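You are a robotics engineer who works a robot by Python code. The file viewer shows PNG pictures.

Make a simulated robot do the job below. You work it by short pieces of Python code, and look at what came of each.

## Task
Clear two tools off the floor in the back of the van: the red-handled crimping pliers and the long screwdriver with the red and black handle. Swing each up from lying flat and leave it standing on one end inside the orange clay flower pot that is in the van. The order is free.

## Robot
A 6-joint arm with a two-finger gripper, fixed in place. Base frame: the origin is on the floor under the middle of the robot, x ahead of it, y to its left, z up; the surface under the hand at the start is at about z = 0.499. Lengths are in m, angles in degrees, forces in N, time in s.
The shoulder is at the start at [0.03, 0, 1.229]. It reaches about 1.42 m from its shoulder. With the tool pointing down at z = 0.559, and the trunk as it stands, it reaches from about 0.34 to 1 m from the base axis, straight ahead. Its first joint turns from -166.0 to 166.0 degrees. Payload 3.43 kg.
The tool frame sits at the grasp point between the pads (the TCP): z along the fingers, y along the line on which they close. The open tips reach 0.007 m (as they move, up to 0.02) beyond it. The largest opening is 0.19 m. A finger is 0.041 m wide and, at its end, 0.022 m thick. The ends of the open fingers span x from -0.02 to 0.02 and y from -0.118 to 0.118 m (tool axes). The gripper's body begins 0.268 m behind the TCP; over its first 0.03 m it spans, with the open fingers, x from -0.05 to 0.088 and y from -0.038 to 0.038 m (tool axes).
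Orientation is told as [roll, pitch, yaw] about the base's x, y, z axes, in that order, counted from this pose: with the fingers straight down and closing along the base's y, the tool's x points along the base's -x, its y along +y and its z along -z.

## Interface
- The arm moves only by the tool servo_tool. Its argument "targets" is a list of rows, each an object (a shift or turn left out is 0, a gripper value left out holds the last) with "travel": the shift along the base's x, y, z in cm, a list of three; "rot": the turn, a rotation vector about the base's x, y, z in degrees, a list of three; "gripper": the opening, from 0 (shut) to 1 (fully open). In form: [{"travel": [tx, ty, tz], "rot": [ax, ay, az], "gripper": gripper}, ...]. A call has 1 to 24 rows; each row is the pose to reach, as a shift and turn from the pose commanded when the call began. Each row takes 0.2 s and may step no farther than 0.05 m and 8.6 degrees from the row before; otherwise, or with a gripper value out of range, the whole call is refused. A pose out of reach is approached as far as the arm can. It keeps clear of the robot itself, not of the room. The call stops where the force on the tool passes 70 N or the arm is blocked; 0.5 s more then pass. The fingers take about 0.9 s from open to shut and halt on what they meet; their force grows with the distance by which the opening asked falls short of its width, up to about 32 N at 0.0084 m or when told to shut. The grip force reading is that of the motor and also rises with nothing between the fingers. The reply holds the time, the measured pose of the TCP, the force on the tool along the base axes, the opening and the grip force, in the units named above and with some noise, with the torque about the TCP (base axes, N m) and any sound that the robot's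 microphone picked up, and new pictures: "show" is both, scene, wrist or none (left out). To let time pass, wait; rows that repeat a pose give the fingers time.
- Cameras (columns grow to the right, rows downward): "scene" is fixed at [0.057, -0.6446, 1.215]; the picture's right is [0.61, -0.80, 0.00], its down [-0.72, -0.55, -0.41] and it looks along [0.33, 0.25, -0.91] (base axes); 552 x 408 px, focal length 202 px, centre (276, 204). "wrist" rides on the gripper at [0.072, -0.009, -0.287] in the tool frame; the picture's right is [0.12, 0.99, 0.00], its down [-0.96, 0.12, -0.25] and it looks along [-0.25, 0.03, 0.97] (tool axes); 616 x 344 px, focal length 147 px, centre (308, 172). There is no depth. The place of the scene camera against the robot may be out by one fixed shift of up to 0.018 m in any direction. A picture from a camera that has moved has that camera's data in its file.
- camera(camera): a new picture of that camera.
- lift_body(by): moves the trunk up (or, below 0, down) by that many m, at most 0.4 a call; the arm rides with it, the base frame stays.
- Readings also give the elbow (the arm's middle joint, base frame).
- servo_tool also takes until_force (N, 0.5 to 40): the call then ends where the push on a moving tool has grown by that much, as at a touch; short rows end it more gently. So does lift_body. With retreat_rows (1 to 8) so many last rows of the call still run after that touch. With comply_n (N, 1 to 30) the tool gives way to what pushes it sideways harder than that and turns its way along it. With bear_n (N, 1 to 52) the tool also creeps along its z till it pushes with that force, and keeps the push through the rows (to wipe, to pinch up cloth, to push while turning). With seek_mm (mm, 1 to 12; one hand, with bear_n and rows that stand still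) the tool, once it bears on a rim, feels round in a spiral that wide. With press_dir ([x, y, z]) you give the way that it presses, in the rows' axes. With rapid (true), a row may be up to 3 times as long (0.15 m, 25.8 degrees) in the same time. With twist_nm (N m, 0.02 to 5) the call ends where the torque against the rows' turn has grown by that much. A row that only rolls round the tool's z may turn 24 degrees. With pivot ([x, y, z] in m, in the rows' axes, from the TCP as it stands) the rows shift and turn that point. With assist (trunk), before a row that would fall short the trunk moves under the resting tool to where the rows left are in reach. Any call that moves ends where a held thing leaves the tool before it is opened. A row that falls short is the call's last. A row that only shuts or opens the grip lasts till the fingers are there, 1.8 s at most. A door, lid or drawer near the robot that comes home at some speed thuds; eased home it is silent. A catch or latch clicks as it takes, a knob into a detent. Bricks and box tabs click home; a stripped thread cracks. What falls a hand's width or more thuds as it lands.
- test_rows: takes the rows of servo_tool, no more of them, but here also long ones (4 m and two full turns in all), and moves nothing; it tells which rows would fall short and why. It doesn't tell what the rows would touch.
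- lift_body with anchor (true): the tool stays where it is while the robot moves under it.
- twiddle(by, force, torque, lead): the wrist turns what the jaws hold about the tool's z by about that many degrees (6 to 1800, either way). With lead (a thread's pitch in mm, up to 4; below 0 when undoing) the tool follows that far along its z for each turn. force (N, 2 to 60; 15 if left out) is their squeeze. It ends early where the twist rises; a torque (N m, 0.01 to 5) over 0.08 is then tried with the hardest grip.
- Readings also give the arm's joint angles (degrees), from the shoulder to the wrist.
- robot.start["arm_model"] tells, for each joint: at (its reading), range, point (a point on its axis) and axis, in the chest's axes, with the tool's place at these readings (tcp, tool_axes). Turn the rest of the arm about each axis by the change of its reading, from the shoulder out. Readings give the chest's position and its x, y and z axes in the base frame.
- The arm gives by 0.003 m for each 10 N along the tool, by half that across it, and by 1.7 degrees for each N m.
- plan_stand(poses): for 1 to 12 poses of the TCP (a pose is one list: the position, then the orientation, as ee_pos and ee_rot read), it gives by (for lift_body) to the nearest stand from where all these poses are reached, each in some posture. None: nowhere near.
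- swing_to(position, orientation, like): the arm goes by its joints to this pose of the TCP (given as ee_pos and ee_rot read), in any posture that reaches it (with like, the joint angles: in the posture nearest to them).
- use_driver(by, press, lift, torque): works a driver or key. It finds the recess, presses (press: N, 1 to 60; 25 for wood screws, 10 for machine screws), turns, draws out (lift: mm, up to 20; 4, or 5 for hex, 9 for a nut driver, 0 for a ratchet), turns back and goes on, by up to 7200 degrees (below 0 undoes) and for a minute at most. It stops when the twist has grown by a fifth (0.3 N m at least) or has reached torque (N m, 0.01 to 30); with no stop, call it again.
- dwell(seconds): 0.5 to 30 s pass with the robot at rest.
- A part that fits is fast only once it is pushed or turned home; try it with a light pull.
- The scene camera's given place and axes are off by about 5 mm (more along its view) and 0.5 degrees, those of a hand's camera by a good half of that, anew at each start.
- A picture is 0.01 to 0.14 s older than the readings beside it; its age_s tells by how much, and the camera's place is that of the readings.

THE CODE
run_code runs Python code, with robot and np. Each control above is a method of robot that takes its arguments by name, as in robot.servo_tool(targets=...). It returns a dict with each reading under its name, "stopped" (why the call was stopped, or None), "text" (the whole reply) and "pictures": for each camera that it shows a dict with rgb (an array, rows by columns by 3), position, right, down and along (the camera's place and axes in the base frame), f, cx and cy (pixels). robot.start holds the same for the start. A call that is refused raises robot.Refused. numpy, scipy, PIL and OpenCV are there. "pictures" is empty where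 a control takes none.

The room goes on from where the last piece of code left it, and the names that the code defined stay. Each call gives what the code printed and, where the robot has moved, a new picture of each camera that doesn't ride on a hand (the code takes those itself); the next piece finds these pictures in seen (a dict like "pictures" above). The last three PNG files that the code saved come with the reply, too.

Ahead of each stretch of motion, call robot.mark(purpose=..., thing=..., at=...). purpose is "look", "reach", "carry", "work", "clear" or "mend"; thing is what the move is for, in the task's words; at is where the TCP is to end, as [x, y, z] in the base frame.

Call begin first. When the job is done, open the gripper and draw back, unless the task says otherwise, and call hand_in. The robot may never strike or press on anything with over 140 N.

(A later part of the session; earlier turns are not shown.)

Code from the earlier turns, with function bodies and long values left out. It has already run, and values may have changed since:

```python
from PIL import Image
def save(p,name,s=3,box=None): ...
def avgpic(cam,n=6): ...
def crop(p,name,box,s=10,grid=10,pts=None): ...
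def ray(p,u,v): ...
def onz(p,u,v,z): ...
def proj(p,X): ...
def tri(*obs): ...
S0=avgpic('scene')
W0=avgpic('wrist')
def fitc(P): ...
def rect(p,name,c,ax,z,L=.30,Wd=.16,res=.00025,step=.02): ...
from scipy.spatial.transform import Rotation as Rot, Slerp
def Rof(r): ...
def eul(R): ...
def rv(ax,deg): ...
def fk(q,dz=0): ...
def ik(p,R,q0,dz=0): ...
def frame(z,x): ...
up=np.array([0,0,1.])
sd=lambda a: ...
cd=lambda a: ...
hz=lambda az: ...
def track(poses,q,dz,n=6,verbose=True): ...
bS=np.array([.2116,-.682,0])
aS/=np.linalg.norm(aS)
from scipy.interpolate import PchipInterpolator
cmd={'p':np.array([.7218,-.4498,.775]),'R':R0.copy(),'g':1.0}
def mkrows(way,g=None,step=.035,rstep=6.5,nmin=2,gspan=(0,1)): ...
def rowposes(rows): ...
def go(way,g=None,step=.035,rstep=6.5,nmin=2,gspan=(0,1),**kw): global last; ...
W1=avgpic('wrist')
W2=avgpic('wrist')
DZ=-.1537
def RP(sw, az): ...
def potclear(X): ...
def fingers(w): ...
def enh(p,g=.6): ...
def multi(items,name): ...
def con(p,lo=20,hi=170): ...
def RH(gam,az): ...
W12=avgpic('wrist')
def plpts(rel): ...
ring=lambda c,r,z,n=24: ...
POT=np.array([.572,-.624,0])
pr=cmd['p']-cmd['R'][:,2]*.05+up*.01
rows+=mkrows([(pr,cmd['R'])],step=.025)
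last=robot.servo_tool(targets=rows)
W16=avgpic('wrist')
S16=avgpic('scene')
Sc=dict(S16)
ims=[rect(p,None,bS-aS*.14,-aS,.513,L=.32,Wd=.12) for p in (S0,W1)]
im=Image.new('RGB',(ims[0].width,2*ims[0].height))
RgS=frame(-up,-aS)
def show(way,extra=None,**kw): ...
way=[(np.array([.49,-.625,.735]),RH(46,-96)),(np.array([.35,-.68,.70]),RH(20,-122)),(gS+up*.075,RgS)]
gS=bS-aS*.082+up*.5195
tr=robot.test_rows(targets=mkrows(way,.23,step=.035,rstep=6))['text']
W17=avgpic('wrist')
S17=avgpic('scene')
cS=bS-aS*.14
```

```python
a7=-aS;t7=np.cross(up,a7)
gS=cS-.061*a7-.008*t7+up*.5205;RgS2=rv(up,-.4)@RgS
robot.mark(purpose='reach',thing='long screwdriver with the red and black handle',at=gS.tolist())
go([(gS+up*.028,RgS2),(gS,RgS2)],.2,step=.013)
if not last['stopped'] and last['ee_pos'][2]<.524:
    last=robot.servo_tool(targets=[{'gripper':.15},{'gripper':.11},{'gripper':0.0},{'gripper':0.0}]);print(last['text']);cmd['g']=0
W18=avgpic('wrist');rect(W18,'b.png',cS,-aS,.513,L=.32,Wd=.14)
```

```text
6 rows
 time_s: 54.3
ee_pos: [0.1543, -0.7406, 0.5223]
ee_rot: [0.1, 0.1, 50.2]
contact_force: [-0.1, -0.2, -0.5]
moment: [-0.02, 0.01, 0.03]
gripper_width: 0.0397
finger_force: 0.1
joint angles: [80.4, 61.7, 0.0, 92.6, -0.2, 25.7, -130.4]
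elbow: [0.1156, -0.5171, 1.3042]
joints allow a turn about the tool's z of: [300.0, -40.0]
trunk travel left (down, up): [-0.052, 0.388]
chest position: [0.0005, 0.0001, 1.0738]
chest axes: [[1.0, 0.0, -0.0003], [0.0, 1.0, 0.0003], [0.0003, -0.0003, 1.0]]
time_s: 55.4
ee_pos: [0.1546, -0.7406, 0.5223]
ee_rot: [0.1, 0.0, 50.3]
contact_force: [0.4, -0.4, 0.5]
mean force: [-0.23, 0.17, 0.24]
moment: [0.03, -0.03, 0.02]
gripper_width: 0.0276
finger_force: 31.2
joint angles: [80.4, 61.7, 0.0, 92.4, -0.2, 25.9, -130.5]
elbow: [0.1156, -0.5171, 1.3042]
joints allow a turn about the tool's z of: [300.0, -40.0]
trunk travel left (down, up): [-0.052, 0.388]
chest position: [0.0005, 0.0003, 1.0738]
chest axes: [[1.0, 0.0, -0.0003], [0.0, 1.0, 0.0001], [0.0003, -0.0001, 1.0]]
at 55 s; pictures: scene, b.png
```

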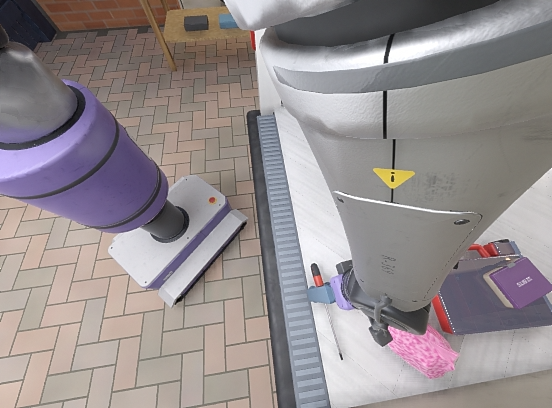

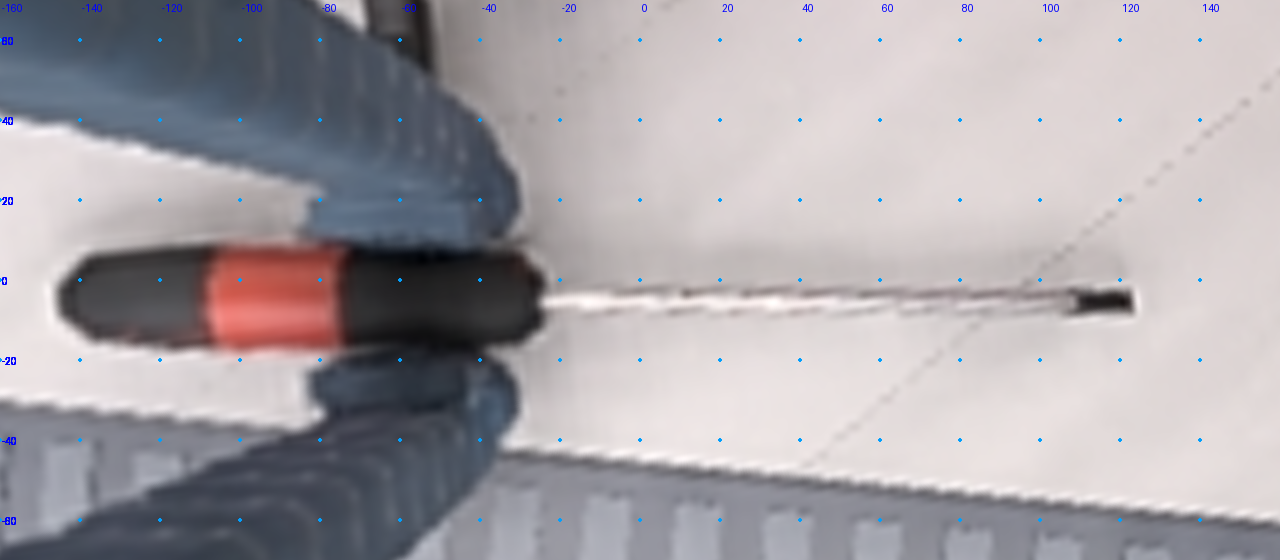

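```python
dS=hz(40)
robot.mark(purpose='carry',thing='long screwdriver with the red and black handle',at=(POT+dS*.065+up*.686).tolist())
go([(cmd['p']+up*.042+aS*.008,RgS2)],step=.014)
W19=avgpic('wrist');multi([(W18,(280,70,345,215),6),(W19,(280,70,345,215),6)],'a.png')
```

```text
5 rows
 time_s: 56.8
ee_pos: [0.1609, -0.7328, 0.5638]
ee_rot: [-0.1, -0.3, 50.2]
contact_force: [0.3, 0.0, -0.9]
moment: [-0.04, 0.04, 0.01]
gripper_width: 0.0276
finger_force: 31.6
joint angles: [80.0, 57.8, 0.0, 94.7, 0.4, 27.6, -130.7]
elbow: [0.1211, -0.4983, 1.3406]
joints allow a turn about the tool's z of: [300.0, -40.0]
trunk travel left (down, up): [-0.052, 0.388]
chest position: [0.0006, 0.0001, 1.0738]
chest axes: [[1.0, 0.0, -0.0004], [0.0, 1.0, 0.0003], [0.0004, -0.0003, 1.0]]
at 57 s; pictures: scene, t.png, a.png
```

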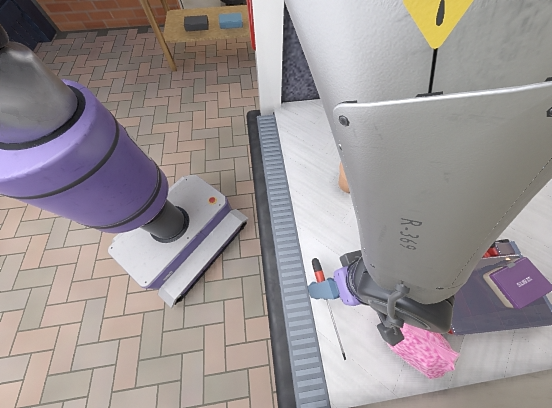

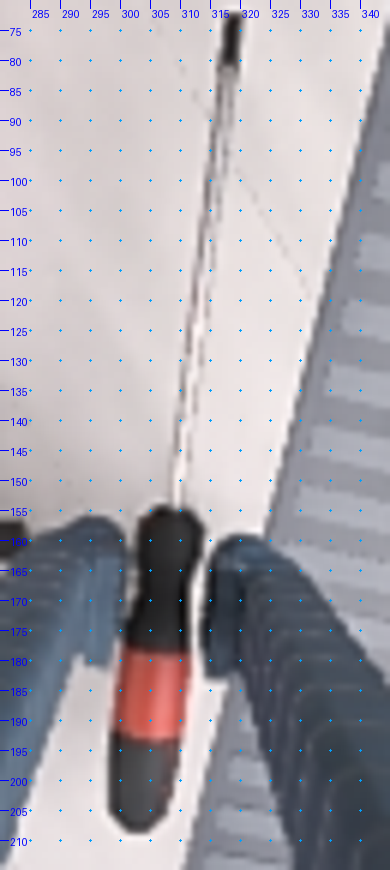

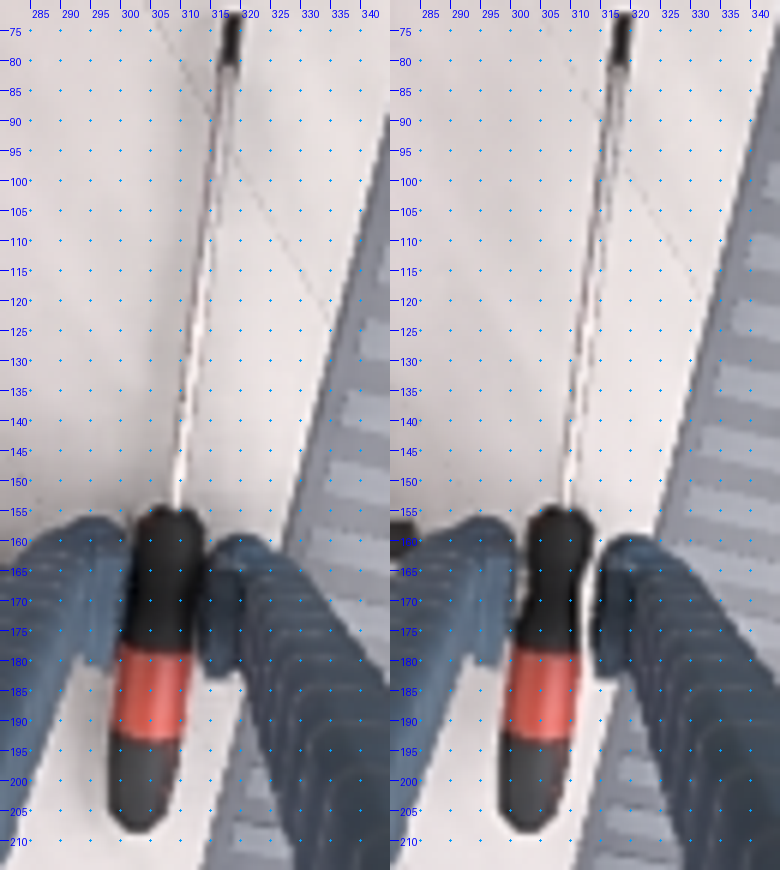

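```python
rs=[robot.camera(camera='wrist') for _ in range(60)]
print('F',np.mean([r['contact_force'] for r in rs],0),'M',np.mean([r['moment'] for r in rs],0),np.std([r['moment'] for r in rs],0))
def pliers_caps(T,piv,lat):
    u=(T-piv);u/=np.linalg.norm(u);lat=lat-u*(lat@u);lat/=np.linalg.norm(lat);P=lambda s,t:T+u*(s-.109)+lat*t;C=[]
    for g in (1,-1): C+=[(P(-.106,g*.032),P(-.045,g*.029),.0078),(P(-.045,g*.029),P(-.002,g*.016),.0078),(P(-.002,g*.014),P(.033,0),.008),(P(.045,g*.015),P(.1,g*.018),.007)]
    return C
Tp=np.array([.589,-.726,.703]);CAPS=pliers_caps(Tp,Tp-(hz(-80.5)*sd(30)+up*cd(30)),hz(9.5))
def capclear(X):
    m=9
    for A,B,r in CAPS:
        s=np.clip((X-A)@(B-A)/((B-A)@(B-A)),0,1);m=min(m,np.linalg.norm(X-(A+s[:,None]*(B-A)),axis=1).min()-r)
    return m
def potc(X):
    X=np.atleast_2d(X);r=np.linalg.norm(X[:,:2]-POT[:2],axis=1);A=np.array([.041,.508]);B=np.array([.067,.626])
    Q=np.c_[r,X[:,2]];s=np.clip((Q-A)@(B-A)/((B-A)@(B-A)),0,1);return np.linalg.norm(Q-(A+s[:,None]*(B-A)),axis=1).min()-.003
def fing(w):
    o=[]
    for z in np.arange(.02,-.2,-.004):
        th=np.interp(z,[.006,.02],[.023,.012])
        o+=[[x,sg*y,z] for x in(-.0205,0,.0205) for sg in(-1,1) for y in (w/2,w/2+th/2,w/2+th)]
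    return np.array(o)
FG=fing(.036);GT=np.array([0,0,.0097]);HND=np.array([GT+[s,0,0] for s in np.linspace(-.076,.018,20)]);SH=np.array([GT+[s,0,0] for s in np.linspace(.03,.18,30)])
def poseS(az,fl,sl,G):
    d=hz(az);u=up+d*np.tan(np.radians(fl))+hz(az+90)*np.tan(np.radians(sl));u/=np.linalg.norm(u);z=d-up*(d@u)/u[2];R=frame(z,u);return G-R@GT,R
def clears(p,R,FG=FG):
    F=p+FG@R.T;H=p+HND@R.T;return np.array([potc(F),capclear(F),potc(H)-.0135,capclear(H)-.0135])
for az in (0,15,30):
  for fl,sl in ((15,0),(15,8),(22,0),(22,8),(28,0),(28,6)):
    best=None
    for z in np.arange(.60,.66,.002):
        for x in np.arange(.015,.046,.004):
            for y in np.arange(0,.021,.004):
                G=POT+hz(az)*x+hz(az+90)*y+up*z;p,R=poseS(az,fl,sl,G)
                if potc(p+FG@R.T)<.004: continue
                c=clears(p,R)
                if c.min()>.004 and (best is None or c.min()>best[0]): best=(c.min(),x,y,z,p+R@HND[0]-POT,c)
        if best: break
    b=best[4];print(az,fl,sl,np.round(best[1:4],3),'butt %.3f %.3f drop %.3f'%(b@hz(az),b@hz(az+90),b[2]-.523),best[5])
```

```text
Traceback (most recent call last):
  File "code32", line 3, in <module>
    print('F',np.mean([r['contact_force'] for r in rs],0),'M',np.mean([r['moment'] for r in rs],0),np.std([r['moment'] for r in rs],0))
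                       ~^^^^^^^^^^^^^^^^^
KeyError: 'contact_force'
at 57 s; pictures: none, as the robot has not moved
```

```python
def pliers_caps(T,piv,lat):
    u=(T-piv);u/=np.linalg.norm(u);lat=lat-u*(lat@u);lat/=np.linalg.norm(lat);P=lambda s,t:T+u*(s-.109)+lat*t;C=[]
    for g in (1,-1): C+=[(P(-.106,g*.032),P(-.045,g*.029),.0078),(P(-.045,g*.029),P(-.002,g*.016),.0078),(P(-.002,g*.014),P(.033,0),.008),(P(.045,g*.015),P(.1,g*.018),.007)]
    return C
Tp=np.array([.589,-.726,.703]);CAPS=pliers_caps(Tp,Tp-(hz(-80.5)*sd(30)+up*cd(30)),hz(9.5))
def capclear(X):
    m=9
    for A,B,r in CAPS:
        s=np.clip((X-A)@(B-A)/((B-A)@(B-A)),0,1);m=min(m,np.linalg.norm(X-(A+s[:,None]*(B-A)),axis=1).min()-r)
    return m
def potc(X):
    X=np.atleast_2d(X);r=np.linalg.norm(X[:,:2]-POT[:2],axis=1);A=np.array([.041,.508]);B=np.array([.067,.626])
    Q=np.c_[r,X[:,2]];s=np.clip((Q-A)@(B-A)/((B-A)@(B-A)),0,1);return np.linalg.norm(Q-(A+s[:,None]*(B-A)),axis=1).min()-.003
def fing(w):
    o=[]
    for z in np.arange(.02,-.2,-.004):
        th=np.interp(z,[.006,.02],[.023,.012])
        o+=[[x,sg*y,z] for x in(-.0205,0,.0205) for sg in(-1,1) for y in (w/2,w/2+th/2,w/2+th)]
    return np.array(o)
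FG=fing(.036);GT=np.array([0,0,.0097]);HND=np.array([GT+[s,0,0] for s in np.linspace(-.076,.018,20)]);SH=np.array([GT+[s,0,0] for s in np.linspace(.03,.18,30)])
def poseS(az,fl,sl,G):
    d=hz(az);u=up+d*np.tan(np.radians(fl))+hz(az+90)*np.tan(np.radians(sl));u/=np.linalg.norm(u);z=d-up*(d@u)/u[2];R=frame(z,u);return G-R@GT,R
def clears(p,R,FG=FG):
    F=p+FG@R.T;H=p+HND@R.T;return np.array([potc(F),capclear(F),potc(H)-.0135,capclear(H)-.0135])
for az in (0,15,30):
  for fl,sl in ((15,0),(15,8),(22,0),(22,8),(28,0),(28,6),(34,0)):
    best=None
    for z in np.arange(.60,.68,.002):
        for x in np.arange(.015,.046,.004):
            for y in np.arange(0,.021,.004):
                G=POT+hz(az)*x+hz(az+90)*y+up*z;p,R=poseS(az,fl,sl,G)
                if potc(p+FG@R.T)<.004: continue
                c=clears(p,R)
                if c.min()>.004 and (best is None or c.min()>best[0]): best=(c.min(),x,y,z,p+R@HND[0]-POT,c)
        if best: break
    if best: b=best[4];print(az,fl,sl,np.round(best[1:4],3),'butt %.3f %.3f drop %.3f'%(b@hz(az),b@hz(az+90),b[2]-.523),best[5])
```

```text
0 15 0 [0.035 0.008 0.634] butt 0.015 0.008 drop 0.038 [0.0048 0.0068 0.0157 0.0054]
0 15 8 [0.027 0.004 0.64 ] butt 0.008 -0.006 drop 0.044 [0.0052 0.0077 0.0255 0.0064]
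0 22 0 [0.031 0.008 0.626] butt 0.003 0.008 drop 0.033 [0.0047 0.0042 0.0161 0.0132]
0 22 8 [0.035 0.008 0.628] butt 0.007 -0.002 drop 0.035 [0.0041 0.0054 0.013  0.0062]
0 28 0 [0.027 0.008 0.62 ] butt -0.009 0.008 drop 0.030 [0.0044 0.0049 0.0157 0.0112]
0 28 6 [0.027 0.008 0.624] butt -0.009 0.001 drop 0.034 [0.0053 0.0048 0.0168 0.0076]
0 34 0 [0.023 0.008 0.616] butt -0.019 0.008 drop 0.030 [0.005  0.0067 0.0126 0.006 ]
15 15 0 [0.035 0.004 0.632] butt 0.015 0.004 drop 0.036 [0.004  0.0078 0.0158 0.0055]
15 15 8 [0.031 0.008 0.64 ] butt 0.012 -0.002 drop 0.044 [0.0052 0.0158 0.0211 0.0061]
15 22 0 [0.035 0.004 0.624] butt 0.007 0.004 drop 0.031 [0.0058 0.0047 0.0122 0.0094]
15 22 8 [0.035 0.004 0.628] butt 0.007 -0.006 drop 0.035 [0.0055 0.0082 0.0137 0.0046]
15 28 0 [0.031 0.008 0.62 ] butt -0.005 0.008 drop 0.030 [0.0055 0.0055 0.012  0.0115]
15 28 6 [0.031 0.008 0.622] butt -0.005 0.001 drop 0.032 [0.005  0.0073 0.0124 0.009 ]
15 34 0 [0.027 0.008 0.618] butt -0.015 0.008 drop 0.032 [0.0043 0.0056 0.0134 0.0042]
30 15 0 [0.039 0.004 0.632] butt 0.019 0.004 drop 0.036 [0.0049 0.0067 0.012  0.0084]
30 15 8 [0.039 0.008 0.638] butt 0.020 -0.002 drop 0.042 [0.0051 0.0145 0.013  0.0058]
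30 22 0 [0.035 0.004 0.622] butt 0.007 0.004 drop 0.029 [0.0041 0.0047 0.0116 0.0107]
30 22 8 [0.035 0.004 0.628] butt 0.007 -0.006 drop 0.035 [0.0055 0.0091 0.0137 0.0047]
30 28 0 [0.031 0.004 0.618] butt -0.005 0.004 drop 0.028 [0.0056 0.0049 0.012  0.0078]
30 28 6 [0.031 0.004 0.62 ] butt -0.005 -0.003 drop 0.030 [0.0053 0.0068 0.0124 0.0079]
30 34 0 [0.035 0.    0.622] butt -0.007 -0.000 drop 0.036 [0.0054 0.0074 0.008  0.0064]
at 57 s; pictures: none, as the robot has not moved
```

```python
azS=22
Gf=POT+hz(azS)*.035+hz(azS+90)*.005+up*.624
pf,Rf=poseS(azS,22,0,Gf);print(pf,eul(Rf),eul(RH(68,azS)))
ph=pf+up*.125+hz(azS+90)*.006-hz(azS)*.004
way=[(np.array([.215,-.70,.68]),RH(4,-92)),(np.array([.33,-.665,.76]),RH(16,-35)),(np.array([.47,-.63,.775]),RH(42,5)),(ph,Rf)]
show(way,lambda p,R:'tip %s clr %s'%((p+R@SH[-1]).round(2),clears(p,R).round(3)),step=.04,rstep=8.0)
print(len(mkrows(way,step=.04,rstep=8.0)))
```

```text
[ 0.5942 -0.6096  0.6276] [   0.   68. -158.] [   0.   68. -158.]
[ 0.165 -0.728  0.576] [  79.   57.    0.   96.   -1.   28. -133.] 0.0000 elbow z 1.35 walls 0.81 0.31 tip [ 0.06 -0.87  0.57] clr [0.309 0.34  0.287 0.314]
[ 0.174 -0.722  0.602] [  78.   54.    0.   97.   -2.   28. -138.] 0.0000 elbow z 1.37 walls 0.80 0.33 tip [ 0.09 -0.88  0.6 ] clr [0.295 0.328 0.281 0.315]
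[ 0.184 -0.716  0.627] [  77.   52.    0.   99.   -2.   28. -143.] 0.0000 elbow z 1.39 walls 0.78 0.35 tip [ 0.12 -0.88  0.62] clr [0.283 0.319 0.277 0.317]
[ 0.195 -0.71   0.649] [  76.   49.    0.  101.   -3.   28. -149.] 0.0000 elbow z 1.41 walls 0.77 0.36 tip [ 0.15 -0.88  0.65] clr [0.271 0.312 0.275 0.32 ]
[ 0.206 -0.704  0.668] [  75.   47.    0.  103.   -3.   27. -155.] 0.0000 elbow z 1.43 walls 0.75 0.38 tip [ 0.18 -0.88  0.67] clr [0.262 0.307 0.274 0.322]
[ 0.218 -0.699  0.684] [  74.   45.    0.  104.   -3.   27. -162.] 0.0000 elbow z 1.44 walls 0.74 0.39 tip [ 0.22 -0.88  0.69] clr [0.253 0.301 0.273 0.323]
[ 0.231 -0.694  0.697] [  74.   44.    0.  105.   -2.   26. -169.] 0.0000 elbow z 1.46 walls 0.72 0.40 tip [ 0.25 -0.87  0.7 ] clr [0.245 0.29  0.27  0.317]
[ 0.243 -0.689  0.71 ] [  72.   42.    0.  107.   -4.   24. -172.] 0.0093 elbow z 1.47 walls 0.70 0.43 tip [ 0.29 -0.86  0.72] clr [0.238 0.277 0.262 0.302]
[ 0.257 -0.685  0.722] [  69.   40.    0.  109.   -9.   22. -172.] 0.0230 elbow z 1.48 walls 0.67 0.46 tip [ 0.32 -0.85  0.74] clr [0.227 0.264 0.25  0.287]
[ 0.271 -0.681  0.733] [  68.   39.    0.  112.  -14.   18. -172.] 0.0355 elbow z 1.49 walls 0.64 0.49 tip [ 0.36 -0.84  0.75] clr [0.218 0.253 0.238 0.272]
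[ 0.286 -0.677  0.743] [  66.   37.    0.  116.  -20.   14. -172.] 0.0460 elbow z 1.50 walls 0.62 0.51 tip [ 0.39 -0.82  0.77] clr [0.209 0.243 0.226 0.257]
[ 0.301 -0.673  0.751] [  66.   36.    0.  119.  -26.    8. -172.] 0.0540 elbow z 1.51 walls 0.60 0.52 tip [ 0.42 -0.8   0.78] clr [0.199 0.233 0.214 0.243]
[ 0.318 -0.668  0.757] [  65.   35.    0.  122.  -33.    2. -172.] 0.0591 elbow z 1.51 walls 0.60 0.53 tip [ 0.45 -0.78  0.79] clr [0.189 0.222 0.202 0.228]
[ 0.335 -0.664  0.761] [  71.   37.    0.  113. -149.  -20.  -66.] 0.0000 elbow z 1.51 walls 0.67 0.45 tip [ 0.48 -0.76  0.8 ] clr [0.178 0.21  0.19  0.212]
[ 0.353 -0.659  0.765] [  71.   37.    0.  113. -139.  -21.  -82.] 0.0000 elbow z 1.51 walls 0.68 0.45 tip [ 0.51 -0.74  0.82] clr [0.169 0.199 0.177 0.197]
[ 0.373 -0.653  0.768] [  72.   37.    0.  113. -129.  -23.  -99.] 0.0000 elbow z 1.50 walls 0.69 0.44 tip [ 0.53 -0.71  0.83] clr [0.16  0.187 0.165 0.181]
[ 0.395 -0.648  0.771] [  73.   38.    0.  113. -122.  -28. -114.] 0.0000 elbow z 1.50 walls 0.70 0.43 tip [ 0.56 -0.68  0.84] clr [0.153 0.167 0.155 0.167]
[ 0.417 -0.643  0.773] [  75.   40.    0.  111. -117.  -33. -125.] 0.0000 elbow z 1.48 walls 0.71 0.41 tip [ 0.58 -0.66  0.86] clr [0.147 0.148 0.146 0.154]
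[ 0.44  -0.637  0.774] [  75.   42.    0.  109. -114.  -38. -133.] 0.0000 elbow z 1.47 walls 0.73 0.40 tip [ 0.59 -0.64  0.87] clr [0.136 0.132 0.132 0.142]
[ 0.464 -0.631  0.775] [  76.   45.    0.  108. -111.  -44. -139.] 0.0000 elbow z 1.45 walls 0.74 0.39 tip [ 0.61 -0.62  0.89] clr [0.126 0.12  0.113 0.133]
[ 0.489 -0.626  0.774] [  76.   48.    0.  106. -109.  -49. -143.] 0.0000 elbow z 1.43 walls 0.75 0.38 tip [ 0.62 -0.61  0.9 ] clr [0.117 0.108 0.09  0.123]
[ 0.516 -0.62   0.77 ] [  76.   52.    0.  102. -107.  -55. -147.] 0.0000 elbow z 1.39 walls 0.76 0.36 tip [ 0.63 -0.6   0.91] clr [0.113 0.093 0.067 0.107]
[ 0.544 -0.614  0.764] [  76.   57.    0.   97. -107.  -62. -149.] 0.0000 elbow z 1.35 walls 0.77 0.35 tip [ 0.64 -0.59  0.91] clr [0.109 0.081 0.052 0.085]
[ 0.573 -0.608  0.757] [  76.   63.    0.   91. -107.  -70. -151.] 0.0000 elbow z 1.30 walls 0.78 0.35 tip [ 0.65 -0.58  0.92] clr [0.103 0.077 0.056 0.07 ]
[ 0.588 -0.606  0.753] [  75.   66.    0.   87. -107.  -74. -151.] 0.0000 elbow z 1.27 walls 0.78 0.34 tip [ 0.66 -0.58  0.92] clr [0.098 0.075 0.06  0.066]
25
at 57 s; pictures: none, as the robot has not moved
```

```python
qL=[30,75,0,50,-55,70,-50]
for az in (-145,-152,-158):
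  for fl,sl in ((20,0),(20,-6),(25,0),(25,-6),(30,0),(30,-6)):
    best=None
    for z in np.arange(.61,.68,.002):
        for x in np.arange(.019,.046,.004):
            for y in np.arange(0,-.025,-.004):
                G=POT+hz(az)*x+hz(az+90)*y+up*z;p,R=poseS(az,fl,sl,G)
                if potc(p+FG@R.T)<.004: continue
                c=clears(p,R)
                if c.min()>.004 and (best is None or c.min()>best[0]): best=(c.min(),x,y,z,p+R@HND[0]-POT,c,p,R)
        if best: break
    if best:
        b=best[4];q,e=ik(best[6],best[7],qL,DZ);w=fk(q,DZ)[2][5]
        print(az,fl,sl,np.round(best[1:4],3),'butt %.3f %.3f drop %.3f'%(b@hz(az),b@hz(az+90),b[2]-.523),best[5],np.round(q),'%.4f'%e,w.round(2),'wall %.3f'%((.742-w[0])*.70+(-.1475-w[1])*.71))
print('wall foot',[onz(S0,*q,.499).round(3) for q in ((282,102),(363,94.5),(371,110.5),(500,99),(551,78))])
print([onz(W0,*q,.499).round(3) for q in ((387,179),(305,234),(287,217))])
```

```text
-145 20 0 [ 0.023 -0.004  0.63 ] butt -0.003 -0.004 drop 0.036 [0.0047 0.0053 0.026  0.015 ] [ 26.  94.   0.  32. -56. 100. -46.] 0.0000 [ 0.88 -0.41  0.78] wall 0.088
-145 20 -6 [ 0.031 -0.008  0.632] butt 0.005 -0.001 drop 0.038 [0.0047 0.004  0.0184 0.0087] [ 26.  92.   0.  36. -56.  98. -38.] 0.0000 [ 0.87 -0.41  0.78] wall 0.095
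-145 25 0 [ 0.023 -0.004  0.624] butt -0.009 -0.004 drop 0.032 [0.0049 0.0043 0.0224 0.0112] [ 26.  89.   0.  40. -53.  94. -43.] 0.0000 [ 0.87 -0.41  0.8 ] wall 0.102
-145 25 -6 [ 0.031 -0.012  0.628] butt -0.001 -0.005 drop 0.036 [0.0049 0.0062 0.0149 0.0139] [ 27.  87.   0.  45. -53.  92. -36.] 0.0000 [ 0.86 -0.41  0.81] wall 0.108
-145 30 0 [ 0.023 -0.008  0.62 ] butt -0.015 -0.008 drop 0.031 [0.0045 0.0079 0.0169 0.0126] [ 27.  84.   0.  48. -50.  88. -41.] 0.0000 [ 0.85 -0.42  0.83] wall 0.118
-145 30 -6 [ 0.023 -0.008  0.624] butt -0.015 -0.001 drop 0.035 [0.0054 0.0074 0.0197 0.008 ] [ 27.  84.   0.  48. -50.  88. -36.] 0.0000 [ 0.85 -0.42  0.84] wall 0.118
-152 20 0 [ 0.023 -0.004  0.63 ] butt -0.003 -0.004 drop 0.036 [0.0047 0.0056 0.026  0.0144] [ 27. 102.   0.  10. -56. 110. -54.] 0.0124 [ 0.89 -0.43  0.78] wall 0.100
-152 20 -6 [ 0.031 -0.008  0.632] butt 0.005 -0.001 drop 0.038 [0.0047 0.0047 0.0184 0.0091] [ 27. 102.   0.  10. -56. 110. -49.] 0.0074 [ 0.88 -0.44  0.78] wall 0.105
-152 25 0 [ 0.027 -0.008  0.624] butt -0.005 -0.008 drop 0.032 [0.0046 0.0052 0.0181 0.0154] [ 28.  99.   0.  16. -51. 107. -52.] 0.0000 [ 0.88 -0.45  0.8 ] wall 0.114
-152 25 -6 [ 0.027 -0.008  0.628] butt -0.005 -0.001 drop 0.036 [0.0055 0.0056 0.0195 0.011 ] [ 28.  98.   0.  18. -51. 106. -45.] 0.0000 [ 0.88 -0.45  0.81] wall 0.114
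-152 30 0 [ 0.023 -0.004  0.618] butt -0.015 -0.004 drop 0.029 [0.0051 0.0044 0.0179 0.0065] [ 29.  92.   0.  28. -47.  99. -47.] 0.0000 [ 0.87 -0.46  0.83] wall 0.128
-152 30 -6 [ 0.027 -0.008  0.622] butt -0.011 -0.001 drop 0.033 [0.0056 0.0042 0.0154 0.0073] [ 29.  90.   0.  33. -47.  98. -40.] 0.0000 [ 0.87 -0.46  0.83] wall 0.131
-158 20 0 [ 0.031 -0.008  0.628] butt 0.005 -0.008 drop 0.034 [0.0041 0.0043 0.0172 0.0112] [ 28. 102.   0.  10. -53. 111. -52.] 0.0270 [ 0.88 -0.45  0.79] wall 0.118
-158 20 -6 [ 0.035 -0.008  0.63 ] butt 0.009 -0.001 drop 0.036 [0.0043 0.0048 0.014  0.0053] [ 28. 102.   0.  10. -53. 112. -46.] 0.0252 [ 0.88 -0.45  0.79] wall 0.122
-158 25 0 [ 0.023 -0.004  0.624] butt -0.009 -0.004 drop 0.032 [0.0049 0.0046 0.0224 0.0091] [ 29. 100.   0.  10. -50. 110. -52.] 0.0211 [ 0.88 -0.46  0.82] wall 0.126
-158 25 -6 [ 0.027 -0.008  0.628] butt -0.005 -0.001 drop 0.036 [0.0055 0.0057 0.0195 0.0106] [ 29. 100.   0.  10. -50. 110. -46.] 0.0171 [ 0.88 -0.46  0.82] wall 0.128
-158 30 0 [ 0.027 -0.008  0.618] butt -0.011 -0.008 drop 0.029 [0.0047 0.0044 0.0146 0.0102] [ 30.  99.   0.  10. -46. 109. -52.] 0.0070 [ 0.88 -0.48  0.84] wall 0.143
-158 30 -6 [ 0.027 -0.008  0.62 ] butt -0.011 -0.001 drop 0.031 [0.0042 0.0042 0.0148 0.0057] [ 30.  99.   0.  10. -46. 109. -47.] 0.0067 [ 0.88 -0.48  0.84] wall 0.143
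wall foot [array([ 0.783, -0.129,  0.499]), array([ 1.08 , -0.429,  0.499]), array([ 1.001, -0.514,  0.499]), array([ 1.473, -0.999,  0.499]), array([ 1.816, -1.179,  0.499])]
[array([ 0.783, -0.127,  0.499]), array([ 1.075, -0.422,  0.499]), array([ 1.001, -0.508,  0.499])]
at 57 s; pictures: none, as the robot has not moved
```

```python
pA=np.array([.235,-.665,.68]);RA=RH(8,-122)
qA,e=ik(pA,RA,last['joint angles'],DZ);print(qA.round(),e)
for pB,RB in [(ph+up*.02-hz(azS)*.03,Rf),(np.array([.49,-.61,.775]),RH(60,10))]:
    qB,e=ik(pB,RB,[75,66,0,87,-107,-74,-151],DZ);print('to',pB,qB.round(),e)
    for s in np.linspace(0,1,13):
        p,R,P=fk(qA+(qB-qA)*s,DZ);d=(pB-pA)/np.linalg.norm(pB-pA)
        print(p.round(3),'off %.3f'%np.linalg.norm(np.cross(p-pA,d)),'tip',(p+R@SH[-1]).round(2),'butt',(p+R@HND[0]).round(2),clears(p,R).round(3),'shaft %.3f'%capclear(p+SH@R.T),'elbow %.2f'%P[3][2])
print(ik(pf,Rf,qB,DZ))
```

```text
[  69.   44.    0.  109.  -17.   23. -112.] 4.646141454165017e-13
to [ 0.5605 -0.6168  0.7726] [  77.   64.    0.   87. -109.  -75. -150.] 6.045119441980397e-16
[ 0.235 -0.665  0.68 ] off 0.000 tip [ 0.14 -0.82  0.7 ] butt [ 0.27 -0.6   0.66] [0.23  0.279 0.218 0.271] shaft 0.340 elbow 1.46
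[ 0.256 -0.736  0.678] off 0.074 tip [ 0.19 -0.9   0.71] butt [ 0.28 -0.67  0.65] [0.227 0.262 0.21  0.255] shaft 0.322 elbow 1.44
[ 0.287 -0.797  0.682] off 0.138 tip [ 0.25 -0.97  0.74] butt [ 0.3  -0.73  0.65] [0.225 0.239 0.206 0.246] shaft 0.300 elbow 1.43
[ 0.328 -0.844  0.69 ] off 0.190 tip [ 0.32 -1.01  0.76] butt [ 0.33 -0.78  0.65] [0.223 0.217 0.204 0.228] shaft 0.278 elbow 1.42
[ 0.374 -0.875  0.701] off 0.228 tip [ 0.4  -1.03  0.79] butt [ 0.37 -0.82  0.65] [0.217 0.195 0.199 0.207] shaft 0.255 elbow 1.40
[ 0.422 -0.889  0.713] off 0.249 tip [ 0.47 -1.03  0.82] butt [ 0.41 -0.84  0.66] [0.206 0.169 0.189 0.182] shaft 0.230 elbow 1.39
[ 0.47  -0.887  0.725] off 0.254 tip [ 0.54 -1.    0.84] butt [ 0.45 -0.84  0.66] [0.19  0.14  0.174 0.154] shaft 0.201 elbow 1.37
[ 0.513 -0.868  0.735] off 0.242 tip [ 0.6  -0.96  0.87] butt [ 0.48 -0.84  0.67] [0.168 0.107 0.152 0.122] shaft 0.168 elbow 1.36
[ 0.547 -0.835  0.745] off 0.214 tip [ 0.64 -0.9   0.88] butt [ 0.52 -0.81  0.68] [0.143 0.071 0.123 0.084] shaft 0.134 elbow 1.34
[ 0.571 -0.79   0.753] off 0.174 tip [ 0.67 -0.82  0.9 ] butt [ 0.54 -0.78  0.68] [0.12  0.039 0.09  0.04 ] shaft 0.102 elbow 1.33
[ 0.582 -0.736  0.759] off 0.122 tip [ 0.68 -0.74  0.91] butt [ 0.55 -0.73  0.69] [ 0.105  0.034  0.059 -0.007] shaft 0.081 elbow 1.31
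[ 0.579 -0.677  0.766] off 0.063 tip [ 0.66 -0.66  0.92] butt [ 0.56 -0.68  0.69] [0.109 0.04  0.051 0.019] shaft 0.097 elbow 1.30
[ 0.56  -0.617  0.773] off 0.000 tip [ 0.63 -0.59  0.94] butt [ 0.54 -0.62  0.7 ] [0.12  0.082 0.065 0.072] shaft 0.145 elbow 1.28
to [ 0.49  -0.61   0.775] [  81.   55.    0.  105. -102.  -62. -157.] 3.3749075017317316e-16
[ 0.235 -0.665  0.68 ] off 0.000 tip [ 0.14 -0.82  0.7 ] butt [ 0.27 -0.6   0.66] [0.23  0.279 0.218 0.271] shaft 0.340 elbow 1.46
[ 0.242 -0.717  0.678] off 0.052 tip [ 0.17 -0.88  0.71] butt [ 0.27 -0.65  0.65] [0.233 0.275 0.221 0.268] shaft 0.334 elbow 1.45
[ 0.258 -0.762  0.681] off 0.099 tip [ 0.22 -0.93  0.73] butt [ 0.27 -0.69  0.65] [0.233 0.263 0.224 0.266] shaft 0.319 elbow 1.44
[ 0.281 -0.797  0.685] off 0.138 tip [ 0.27 -0.97  0.75] butt [ 0.29 -0.73  0.65] [0.229 0.247 0.223 0.262] shaft 0.300 elbow 1.43
[ 0.31  -0.821  0.692] off 0.168 tip [ 0.33 -0.98  0.77] butt [ 0.3  -0.76  0.65] [0.22  0.226 0.218 0.251] shaft 0.277 elbow 1.43
[ 0.343 -0.833  0.7  ] off 0.187 tip [ 0.39 -0.98  0.79] butt [ 0.33 -0.78  0.65] [0.205 0.202 0.207 0.229] shaft 0.249 elbow 1.42
[ 0.378 -0.832  0.708] off 0.194 tip [ 0.45 -0.96  0.81] butt [ 0.35 -0.78  0.66] [0.184 0.173 0.191 0.199] shaft 0.215 elbow 1.41
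[ 0.411 -0.82   0.717] off 0.189 tip [ 0.51 -0.93  0.83] butt [ 0.38 -0.78  0.66] [0.16  0.14  0.168 0.163] shaft 0.177 elbow 1.41
[ 0.442 -0.795  0.726] off 0.172 tip [ 0.55 -0.88  0.85] butt [ 0.4  -0.77  0.67] [0.134 0.105 0.141 0.123] shaft 0.137 elbow 1.40
[ 0.466 -0.76   0.736] off 0.143 tip [ 0.58 -0.81  0.86] butt [ 0.43 -0.74  0.67] [0.109 0.076 0.111 0.087] shaft 0.101 elbow 1.39
[ 0.484 -0.716  0.748] off 0.104 tip [ 0.6  -0.74  0.88] butt [ 0.45 -0.71  0.68] [0.097 0.075 0.084 0.071] shaft 0.086 elbow 1.38
[ 0.492 -0.665  0.76 ] off 0.056 tip [ 0.6  -0.67  0.9 ] butt [ 0.46 -0.66  0.69] [0.104 0.08  0.069 0.089] shaft 0.109 elbow 1.38
[ 0.49  -0.61   0.775] off 0.000 tip [ 0.59 -0.59  0.93] butt [ 0.46 -0.62  0.7 ] [0.118 0.115 0.074 0.126] shaft 0.159 elbow 1.37
(array([  74.6456,   77.3022,    0.    ,   78.5321, -105.254 ,  -72.6691,
       -154.787 ]), np.float64(6.261558194604361e-16))
at 57 s; pictures: none, as the robot has not moved
```

```python
azS=30
Gf=POT+hz(azS)*.034+hz(azS+90)*.005+up*.623
pf,Rf=poseS(azS,22,0,Gf)
ph=pf+up*.115+hz(azS+90)*.010-hz(azS)*.006
az0=-129.9
def pathA(n):
    w=np.ones(n);w[0]=w[-1]=.5;s=np.cumsum(w)/w.sum()
    K=[0,.25,.5,.75,1]
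    fa=PchipInterpolator(K,[az0,az0-55,az0-110,az0-160,azS-360]);fg=PchipInterpolator(K,[0,8,20,40,68])
    fp=PchipInterpolator(K,[cmd['p'],[.225,-.69,.67],[.335,-.645,.73],[.46,-.612,.752],ph])
    return [(fp(x),RH(float(fg(x)),float(fa(x)))) for x in s]
PA=pathA(30);q=last['joint angles'];Rp=cmd['R']
for p,R in PA:
    q,e=ik(p,R,q,DZ);P=fk(q,DZ)[2];w=P[5]
    print(p.round(3),'%.1f'%np.degrees(Rot.from_matrix(R@Rp.T).magnitude()),np.round(q),'%.4f'%e,'elb %.2f'%P[3][2],'walls %.2f %.2f'%((.742-w[0])*.70+(-.1475-w[1])*.71,(w[0]+.0386)*.704+(w[1]+.9657)*.71),'tip',(p+R@SH[-1]).round(2),clears(p,R).round(3));Rp=R
def torows(poses,p0,R0_): return [{'travel':[float(x) for x in (p-p0)*100],'rot':[float(x) for x in Rot.from_matrix(R@R0_.T).as_rotvec(degrees=True)]} for p,R in poses]
print(robot.test_rows(targets=torows(PA[:22],cmd['p'],cmd['R']))['text'])
```

```text
[ 0.163 -0.729  0.571] 3.8 [  79.   57.    0.   96.   -1.   27. -125.] 0.0000 elb 1.35 walls 0.81 0.31 tip [ 0.04 -0.86  0.56] [0.313 0.344 0.283 0.309]
[ 0.17  -0.723  0.589] 7.6 [  78.   55.    0.   97.   -3.   27. -115.] 0.0000 elb 1.36 walls 0.80 0.33 tip [ 0.03 -0.84  0.58] [0.308 0.34  0.267 0.297]
[ 0.178 -0.718  0.605] 7.7 [  77.   54.    0.   98.   -5.   28. -104.] 0.0000 elb 1.38 walls 0.78 0.34 tip [ 0.02 -0.81  0.6 ] [0.303 0.336 0.252 0.285]
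[ 0.187 -0.712  0.621] 7.7 [ 76.  52.   0.  99.  -7.  29. -93.] 0.0000 elb 1.39 walls 0.77 0.36 tip [ 0.02 -0.78  0.62] [0.299 0.333 0.239 0.274]
[ 0.196 -0.706  0.636] 7.7 [ 74.  51.   0.  99.  -9.  30. -82.] 0.0000 elb 1.40 walls 0.75 0.38 tip [ 0.02 -0.76  0.64] [0.293 0.329 0.227 0.264]
[ 0.206 -0.7    0.649] 7.7 [ 73.  50.   0.  98. -11.  33. -72.] 0.0000 elb 1.41 walls 0.73 0.39 tip [ 0.03 -0.73  0.66] [0.283 0.324 0.216 0.256]
[ 0.217 -0.694  0.662] 7.7 [ 71.  50.   0.  98. -12.  36. -62.] 0.0000 elb 1.41 walls 0.72 0.41 tip [ 0.04 -0.7   0.67] [0.269 0.313 0.207 0.248]
[ 0.228 -0.688  0.673] 7.7 [ 70.  49.   0.  96. -12.  39. -53.] 0.0000 elb 1.41 walls 0.71 0.42 tip [ 0.05 -0.67  0.69] [0.254 0.302 0.199 0.242]
[ 0.24  -0.682  0.683] 7.8 [ 68.  50.   0.  94. -12.  43. -45.] 0.0000 elb 1.41 walls 0.70 0.43 tip [ 0.07 -0.64  0.7 ] [0.238 0.289 0.191 0.236]
[ 0.254 -0.676  0.693] 7.8 [ 67.  50.   0.  92. -11.  47. -37.] 0.0000 elb 1.41 walls 0.69 0.44 tip [ 0.09 -0.61  0.72] [0.223 0.276 0.184 0.227]
[ 0.27  -0.669  0.702] 7.9 [ 66.  51.   0.  89. -10.  52. -30.] 0.0000 elb 1.40 walls 0.68 0.45 tip [ 0.12 -0.58  0.73] [0.207 0.262 0.176 0.217]
[ 0.286 -0.663  0.711] 7.8 [ 65.  51.   0.  85.  -8.  56. -22.] 0.0000 elb 1.40 walls 0.67 0.46 tip [ 0.15 -0.56  0.75] [0.192 0.246 0.169 0.207]
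[ 0.302 -0.657  0.718] 7.8 [ 64.  53.   0.  82.  -6.  61. -16.] 0.0000 elb 1.39 walls 0.67 0.46 tip [ 0.18 -0.53  0.76] [0.178 0.23  0.163 0.198]
[ 0.319 -0.651  0.725] 7.7 [64. 54.  0. 78. -4. 66. -9.] 0.0000 elb 1.37 walls 0.67 0.46 tip [ 0.21 -0.51  0.77] [0.165 0.215 0.156 0.189]
[ 0.335 -0.645  0.73 ] 7.6 [64. 56.  0. 74. -1. 70. -3.] 0.0000 elb 1.36 walls 0.68 0.45 tip [ 0.25 -0.5   0.78] [0.153 0.2   0.149 0.181]
[ 0.351 -0.64   0.734] 7.6 [64. 57.  0. 70.  1. 75.  3.] 0.0000 elb 1.34 walls 0.68 0.45 tip [ 0.29 -0.48  0.79] [0.142 0.187 0.142 0.173]
[ 0.368 -0.634  0.739] 7.6 [64. 59.  0. 66.  4. 79.  8.] 0.0000 elb 1.33 walls 0.69 0.44 tip [ 0.32 -0.47  0.8 ] [0.133 0.174 0.135 0.165]
[ 0.386 -0.629  0.743] 7.6 [65. 61.  0. 63.  8. 83. 14.] 0.0000 elb 1.31 walls 0.70 0.42 tip [ 0.36 -0.47  0.82] [0.123 0.161 0.126 0.157]
[ 0.403 -0.624  0.746] 7.6 [66. 63.  0. 60. 11. 86. 19.] 0.0000 elb 1.30 walls 0.72 0.41 tip [ 0.4  -0.46  0.83] [0.114 0.149 0.117 0.149]
[ 0.421 -0.619  0.749] 7.5 [66. 64.  0. 57. 15. 88. 24.] 0.0000 elb 1.28 walls 0.73 0.39 tip [ 0.44 -0.46  0.84] [0.107 0.138 0.106 0.14 ]
[ 0.438 -0.616  0.751] 7.3 [67. 65.  0. 56. 20. 90. 29.] 0.0000 elb 1.27 walls 0.75 0.38 tip [ 0.47 -0.47  0.85] [0.101 0.127 0.095 0.13 ]
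[ 0.456 -0.613  0.752] 7.1 [68. 66.  0. 56. 24. 90. 33.] 0.0000 elb 1.26 walls 0.77 0.36 tip [ 0.5  -0.47  0.86] [0.097 0.117 0.084 0.121]
[ 0.473 -0.61   0.752] 6.9 [69. 67.  0. 56. 29. 90. 36.] 0.0000 elb 1.26 walls 0.78 0.35 tip [ 0.53 -0.48  0.87] [0.095 0.108 0.072 0.111]
[ 0.49  -0.608  0.752] 6.9 [70. 67.  0. 58. 33. 88. 39.] 0.0000 elb 1.25 walls 0.79 0.34 tip [ 0.56 -0.49  0.87] [0.094 0.1   0.06  0.101]
[ 0.506 -0.606  0.751] 6.8 [71. 68.  0. 61. 39. 87. 40.] 0.0000 elb 1.25 walls 0.80 0.33 tip [ 0.58 -0.51  0.88] [0.095 0.093 0.049 0.091]
[ 0.523 -0.605  0.75 ] 6.8 [72. 68.  0. 64. 44. 85. 40.] 0.0000 elb 1.25 walls 0.81 0.32 tip [ 0.6  -0.52  0.89] [0.093 0.087 0.041 0.082]
[ 0.54  -0.603  0.748] 6.7 [73. 68.  0. 67. 50. 83. 39.] 0.0000 elb 1.25 walls 0.81 0.32 tip [ 0.62 -0.53  0.89] [0.091 0.082 0.038 0.074]
[ 0.556 -0.602  0.746] 6.7 [74. 68.  0. 71. 56. 81. 37.] 0.0000 elb 1.24 walls 0.81 0.32 tip [ 0.63 -0.54  0.9 ] [0.09  0.078 0.04  0.069]
[ 0.573 -0.602  0.743] 6.6 [75. 69.  0. 75. 62. 80. 35.] 0.0000 elb 1.24 walls 0.81 0.32 tip [ 0.64 -0.56  0.9 ] [0.088 0.073 0.047 0.064]
[ 0.581 -0.602  0.742] 3.3 [75. 70.  0. 77. 66. 79. 33.] 0.0000 elb 1.23 walls 0.80 0.32 tip [ 0.65 -0.56  0.9 ] [0.087 0.071 0.05  0.062]
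every row is in reach
at 57 s; pictures: scene
```

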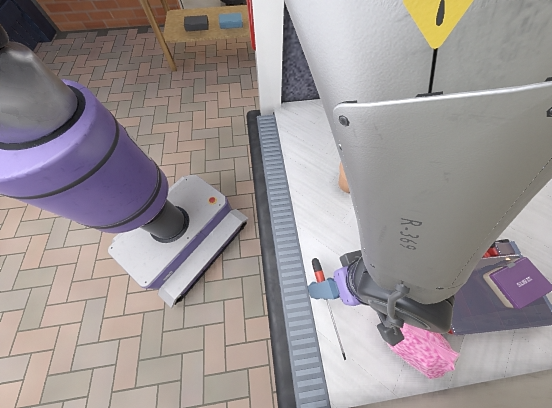

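```python
robot.mark(purpose='carry',thing='long screwdriver with the red and black handle',at=pf.tolist())
last=robot.servo_tool(targets=torows(PA[:20],cmd['p'],cmd['R']));print(last['text'],PA[19][0])
if last['stopped']: cmd['p']=np.array(last['ee_pos']);cmd['R']=Rof(last['ee_rot'])
else: cmd['p'],cmd['R']=PA[19]
W20=avgpic('wrist');S20=avgpic('scene');multi([(W19,(280,60,345,215),6),(W20,(280,60,345,215),6)],'a.png');save(W20,'b.png',3);crop(S20,'c.png',(320,130,430,210),11)
```

```text
time_s: 61.4
ee_pos: [0.4213, -0.6206, 0.7516]
ee_rot: [0.0, 33.3, -95.3]
contact_force: [-0.1, 0.4, -1.5]
moment: [0.04, -0.08, -0.03]
gripper_width: 0.027
finger_force: 30.9
joint angles: [66.4, 64.2, 0.0, 56.8, 15.4, 88.9, 24.4]
elbow: [0.24, -0.4883, 1.2839]
joints allow a turn about the tool's z of: [140.0, -190.0]
trunk travel left (down, up): [-0.052, 0.388]
chest position: [0.0007, 0.0002, 1.0738]
chest axes: [[1.0, 0.0, -0.0004], [0.0, 1.0, 0.0001], [0.0004, -0.0001, 1.0]] [ 0.421  -0.6194  0.7491]
at 61 s; pictures: scene, a.png, b.png, c.png
```

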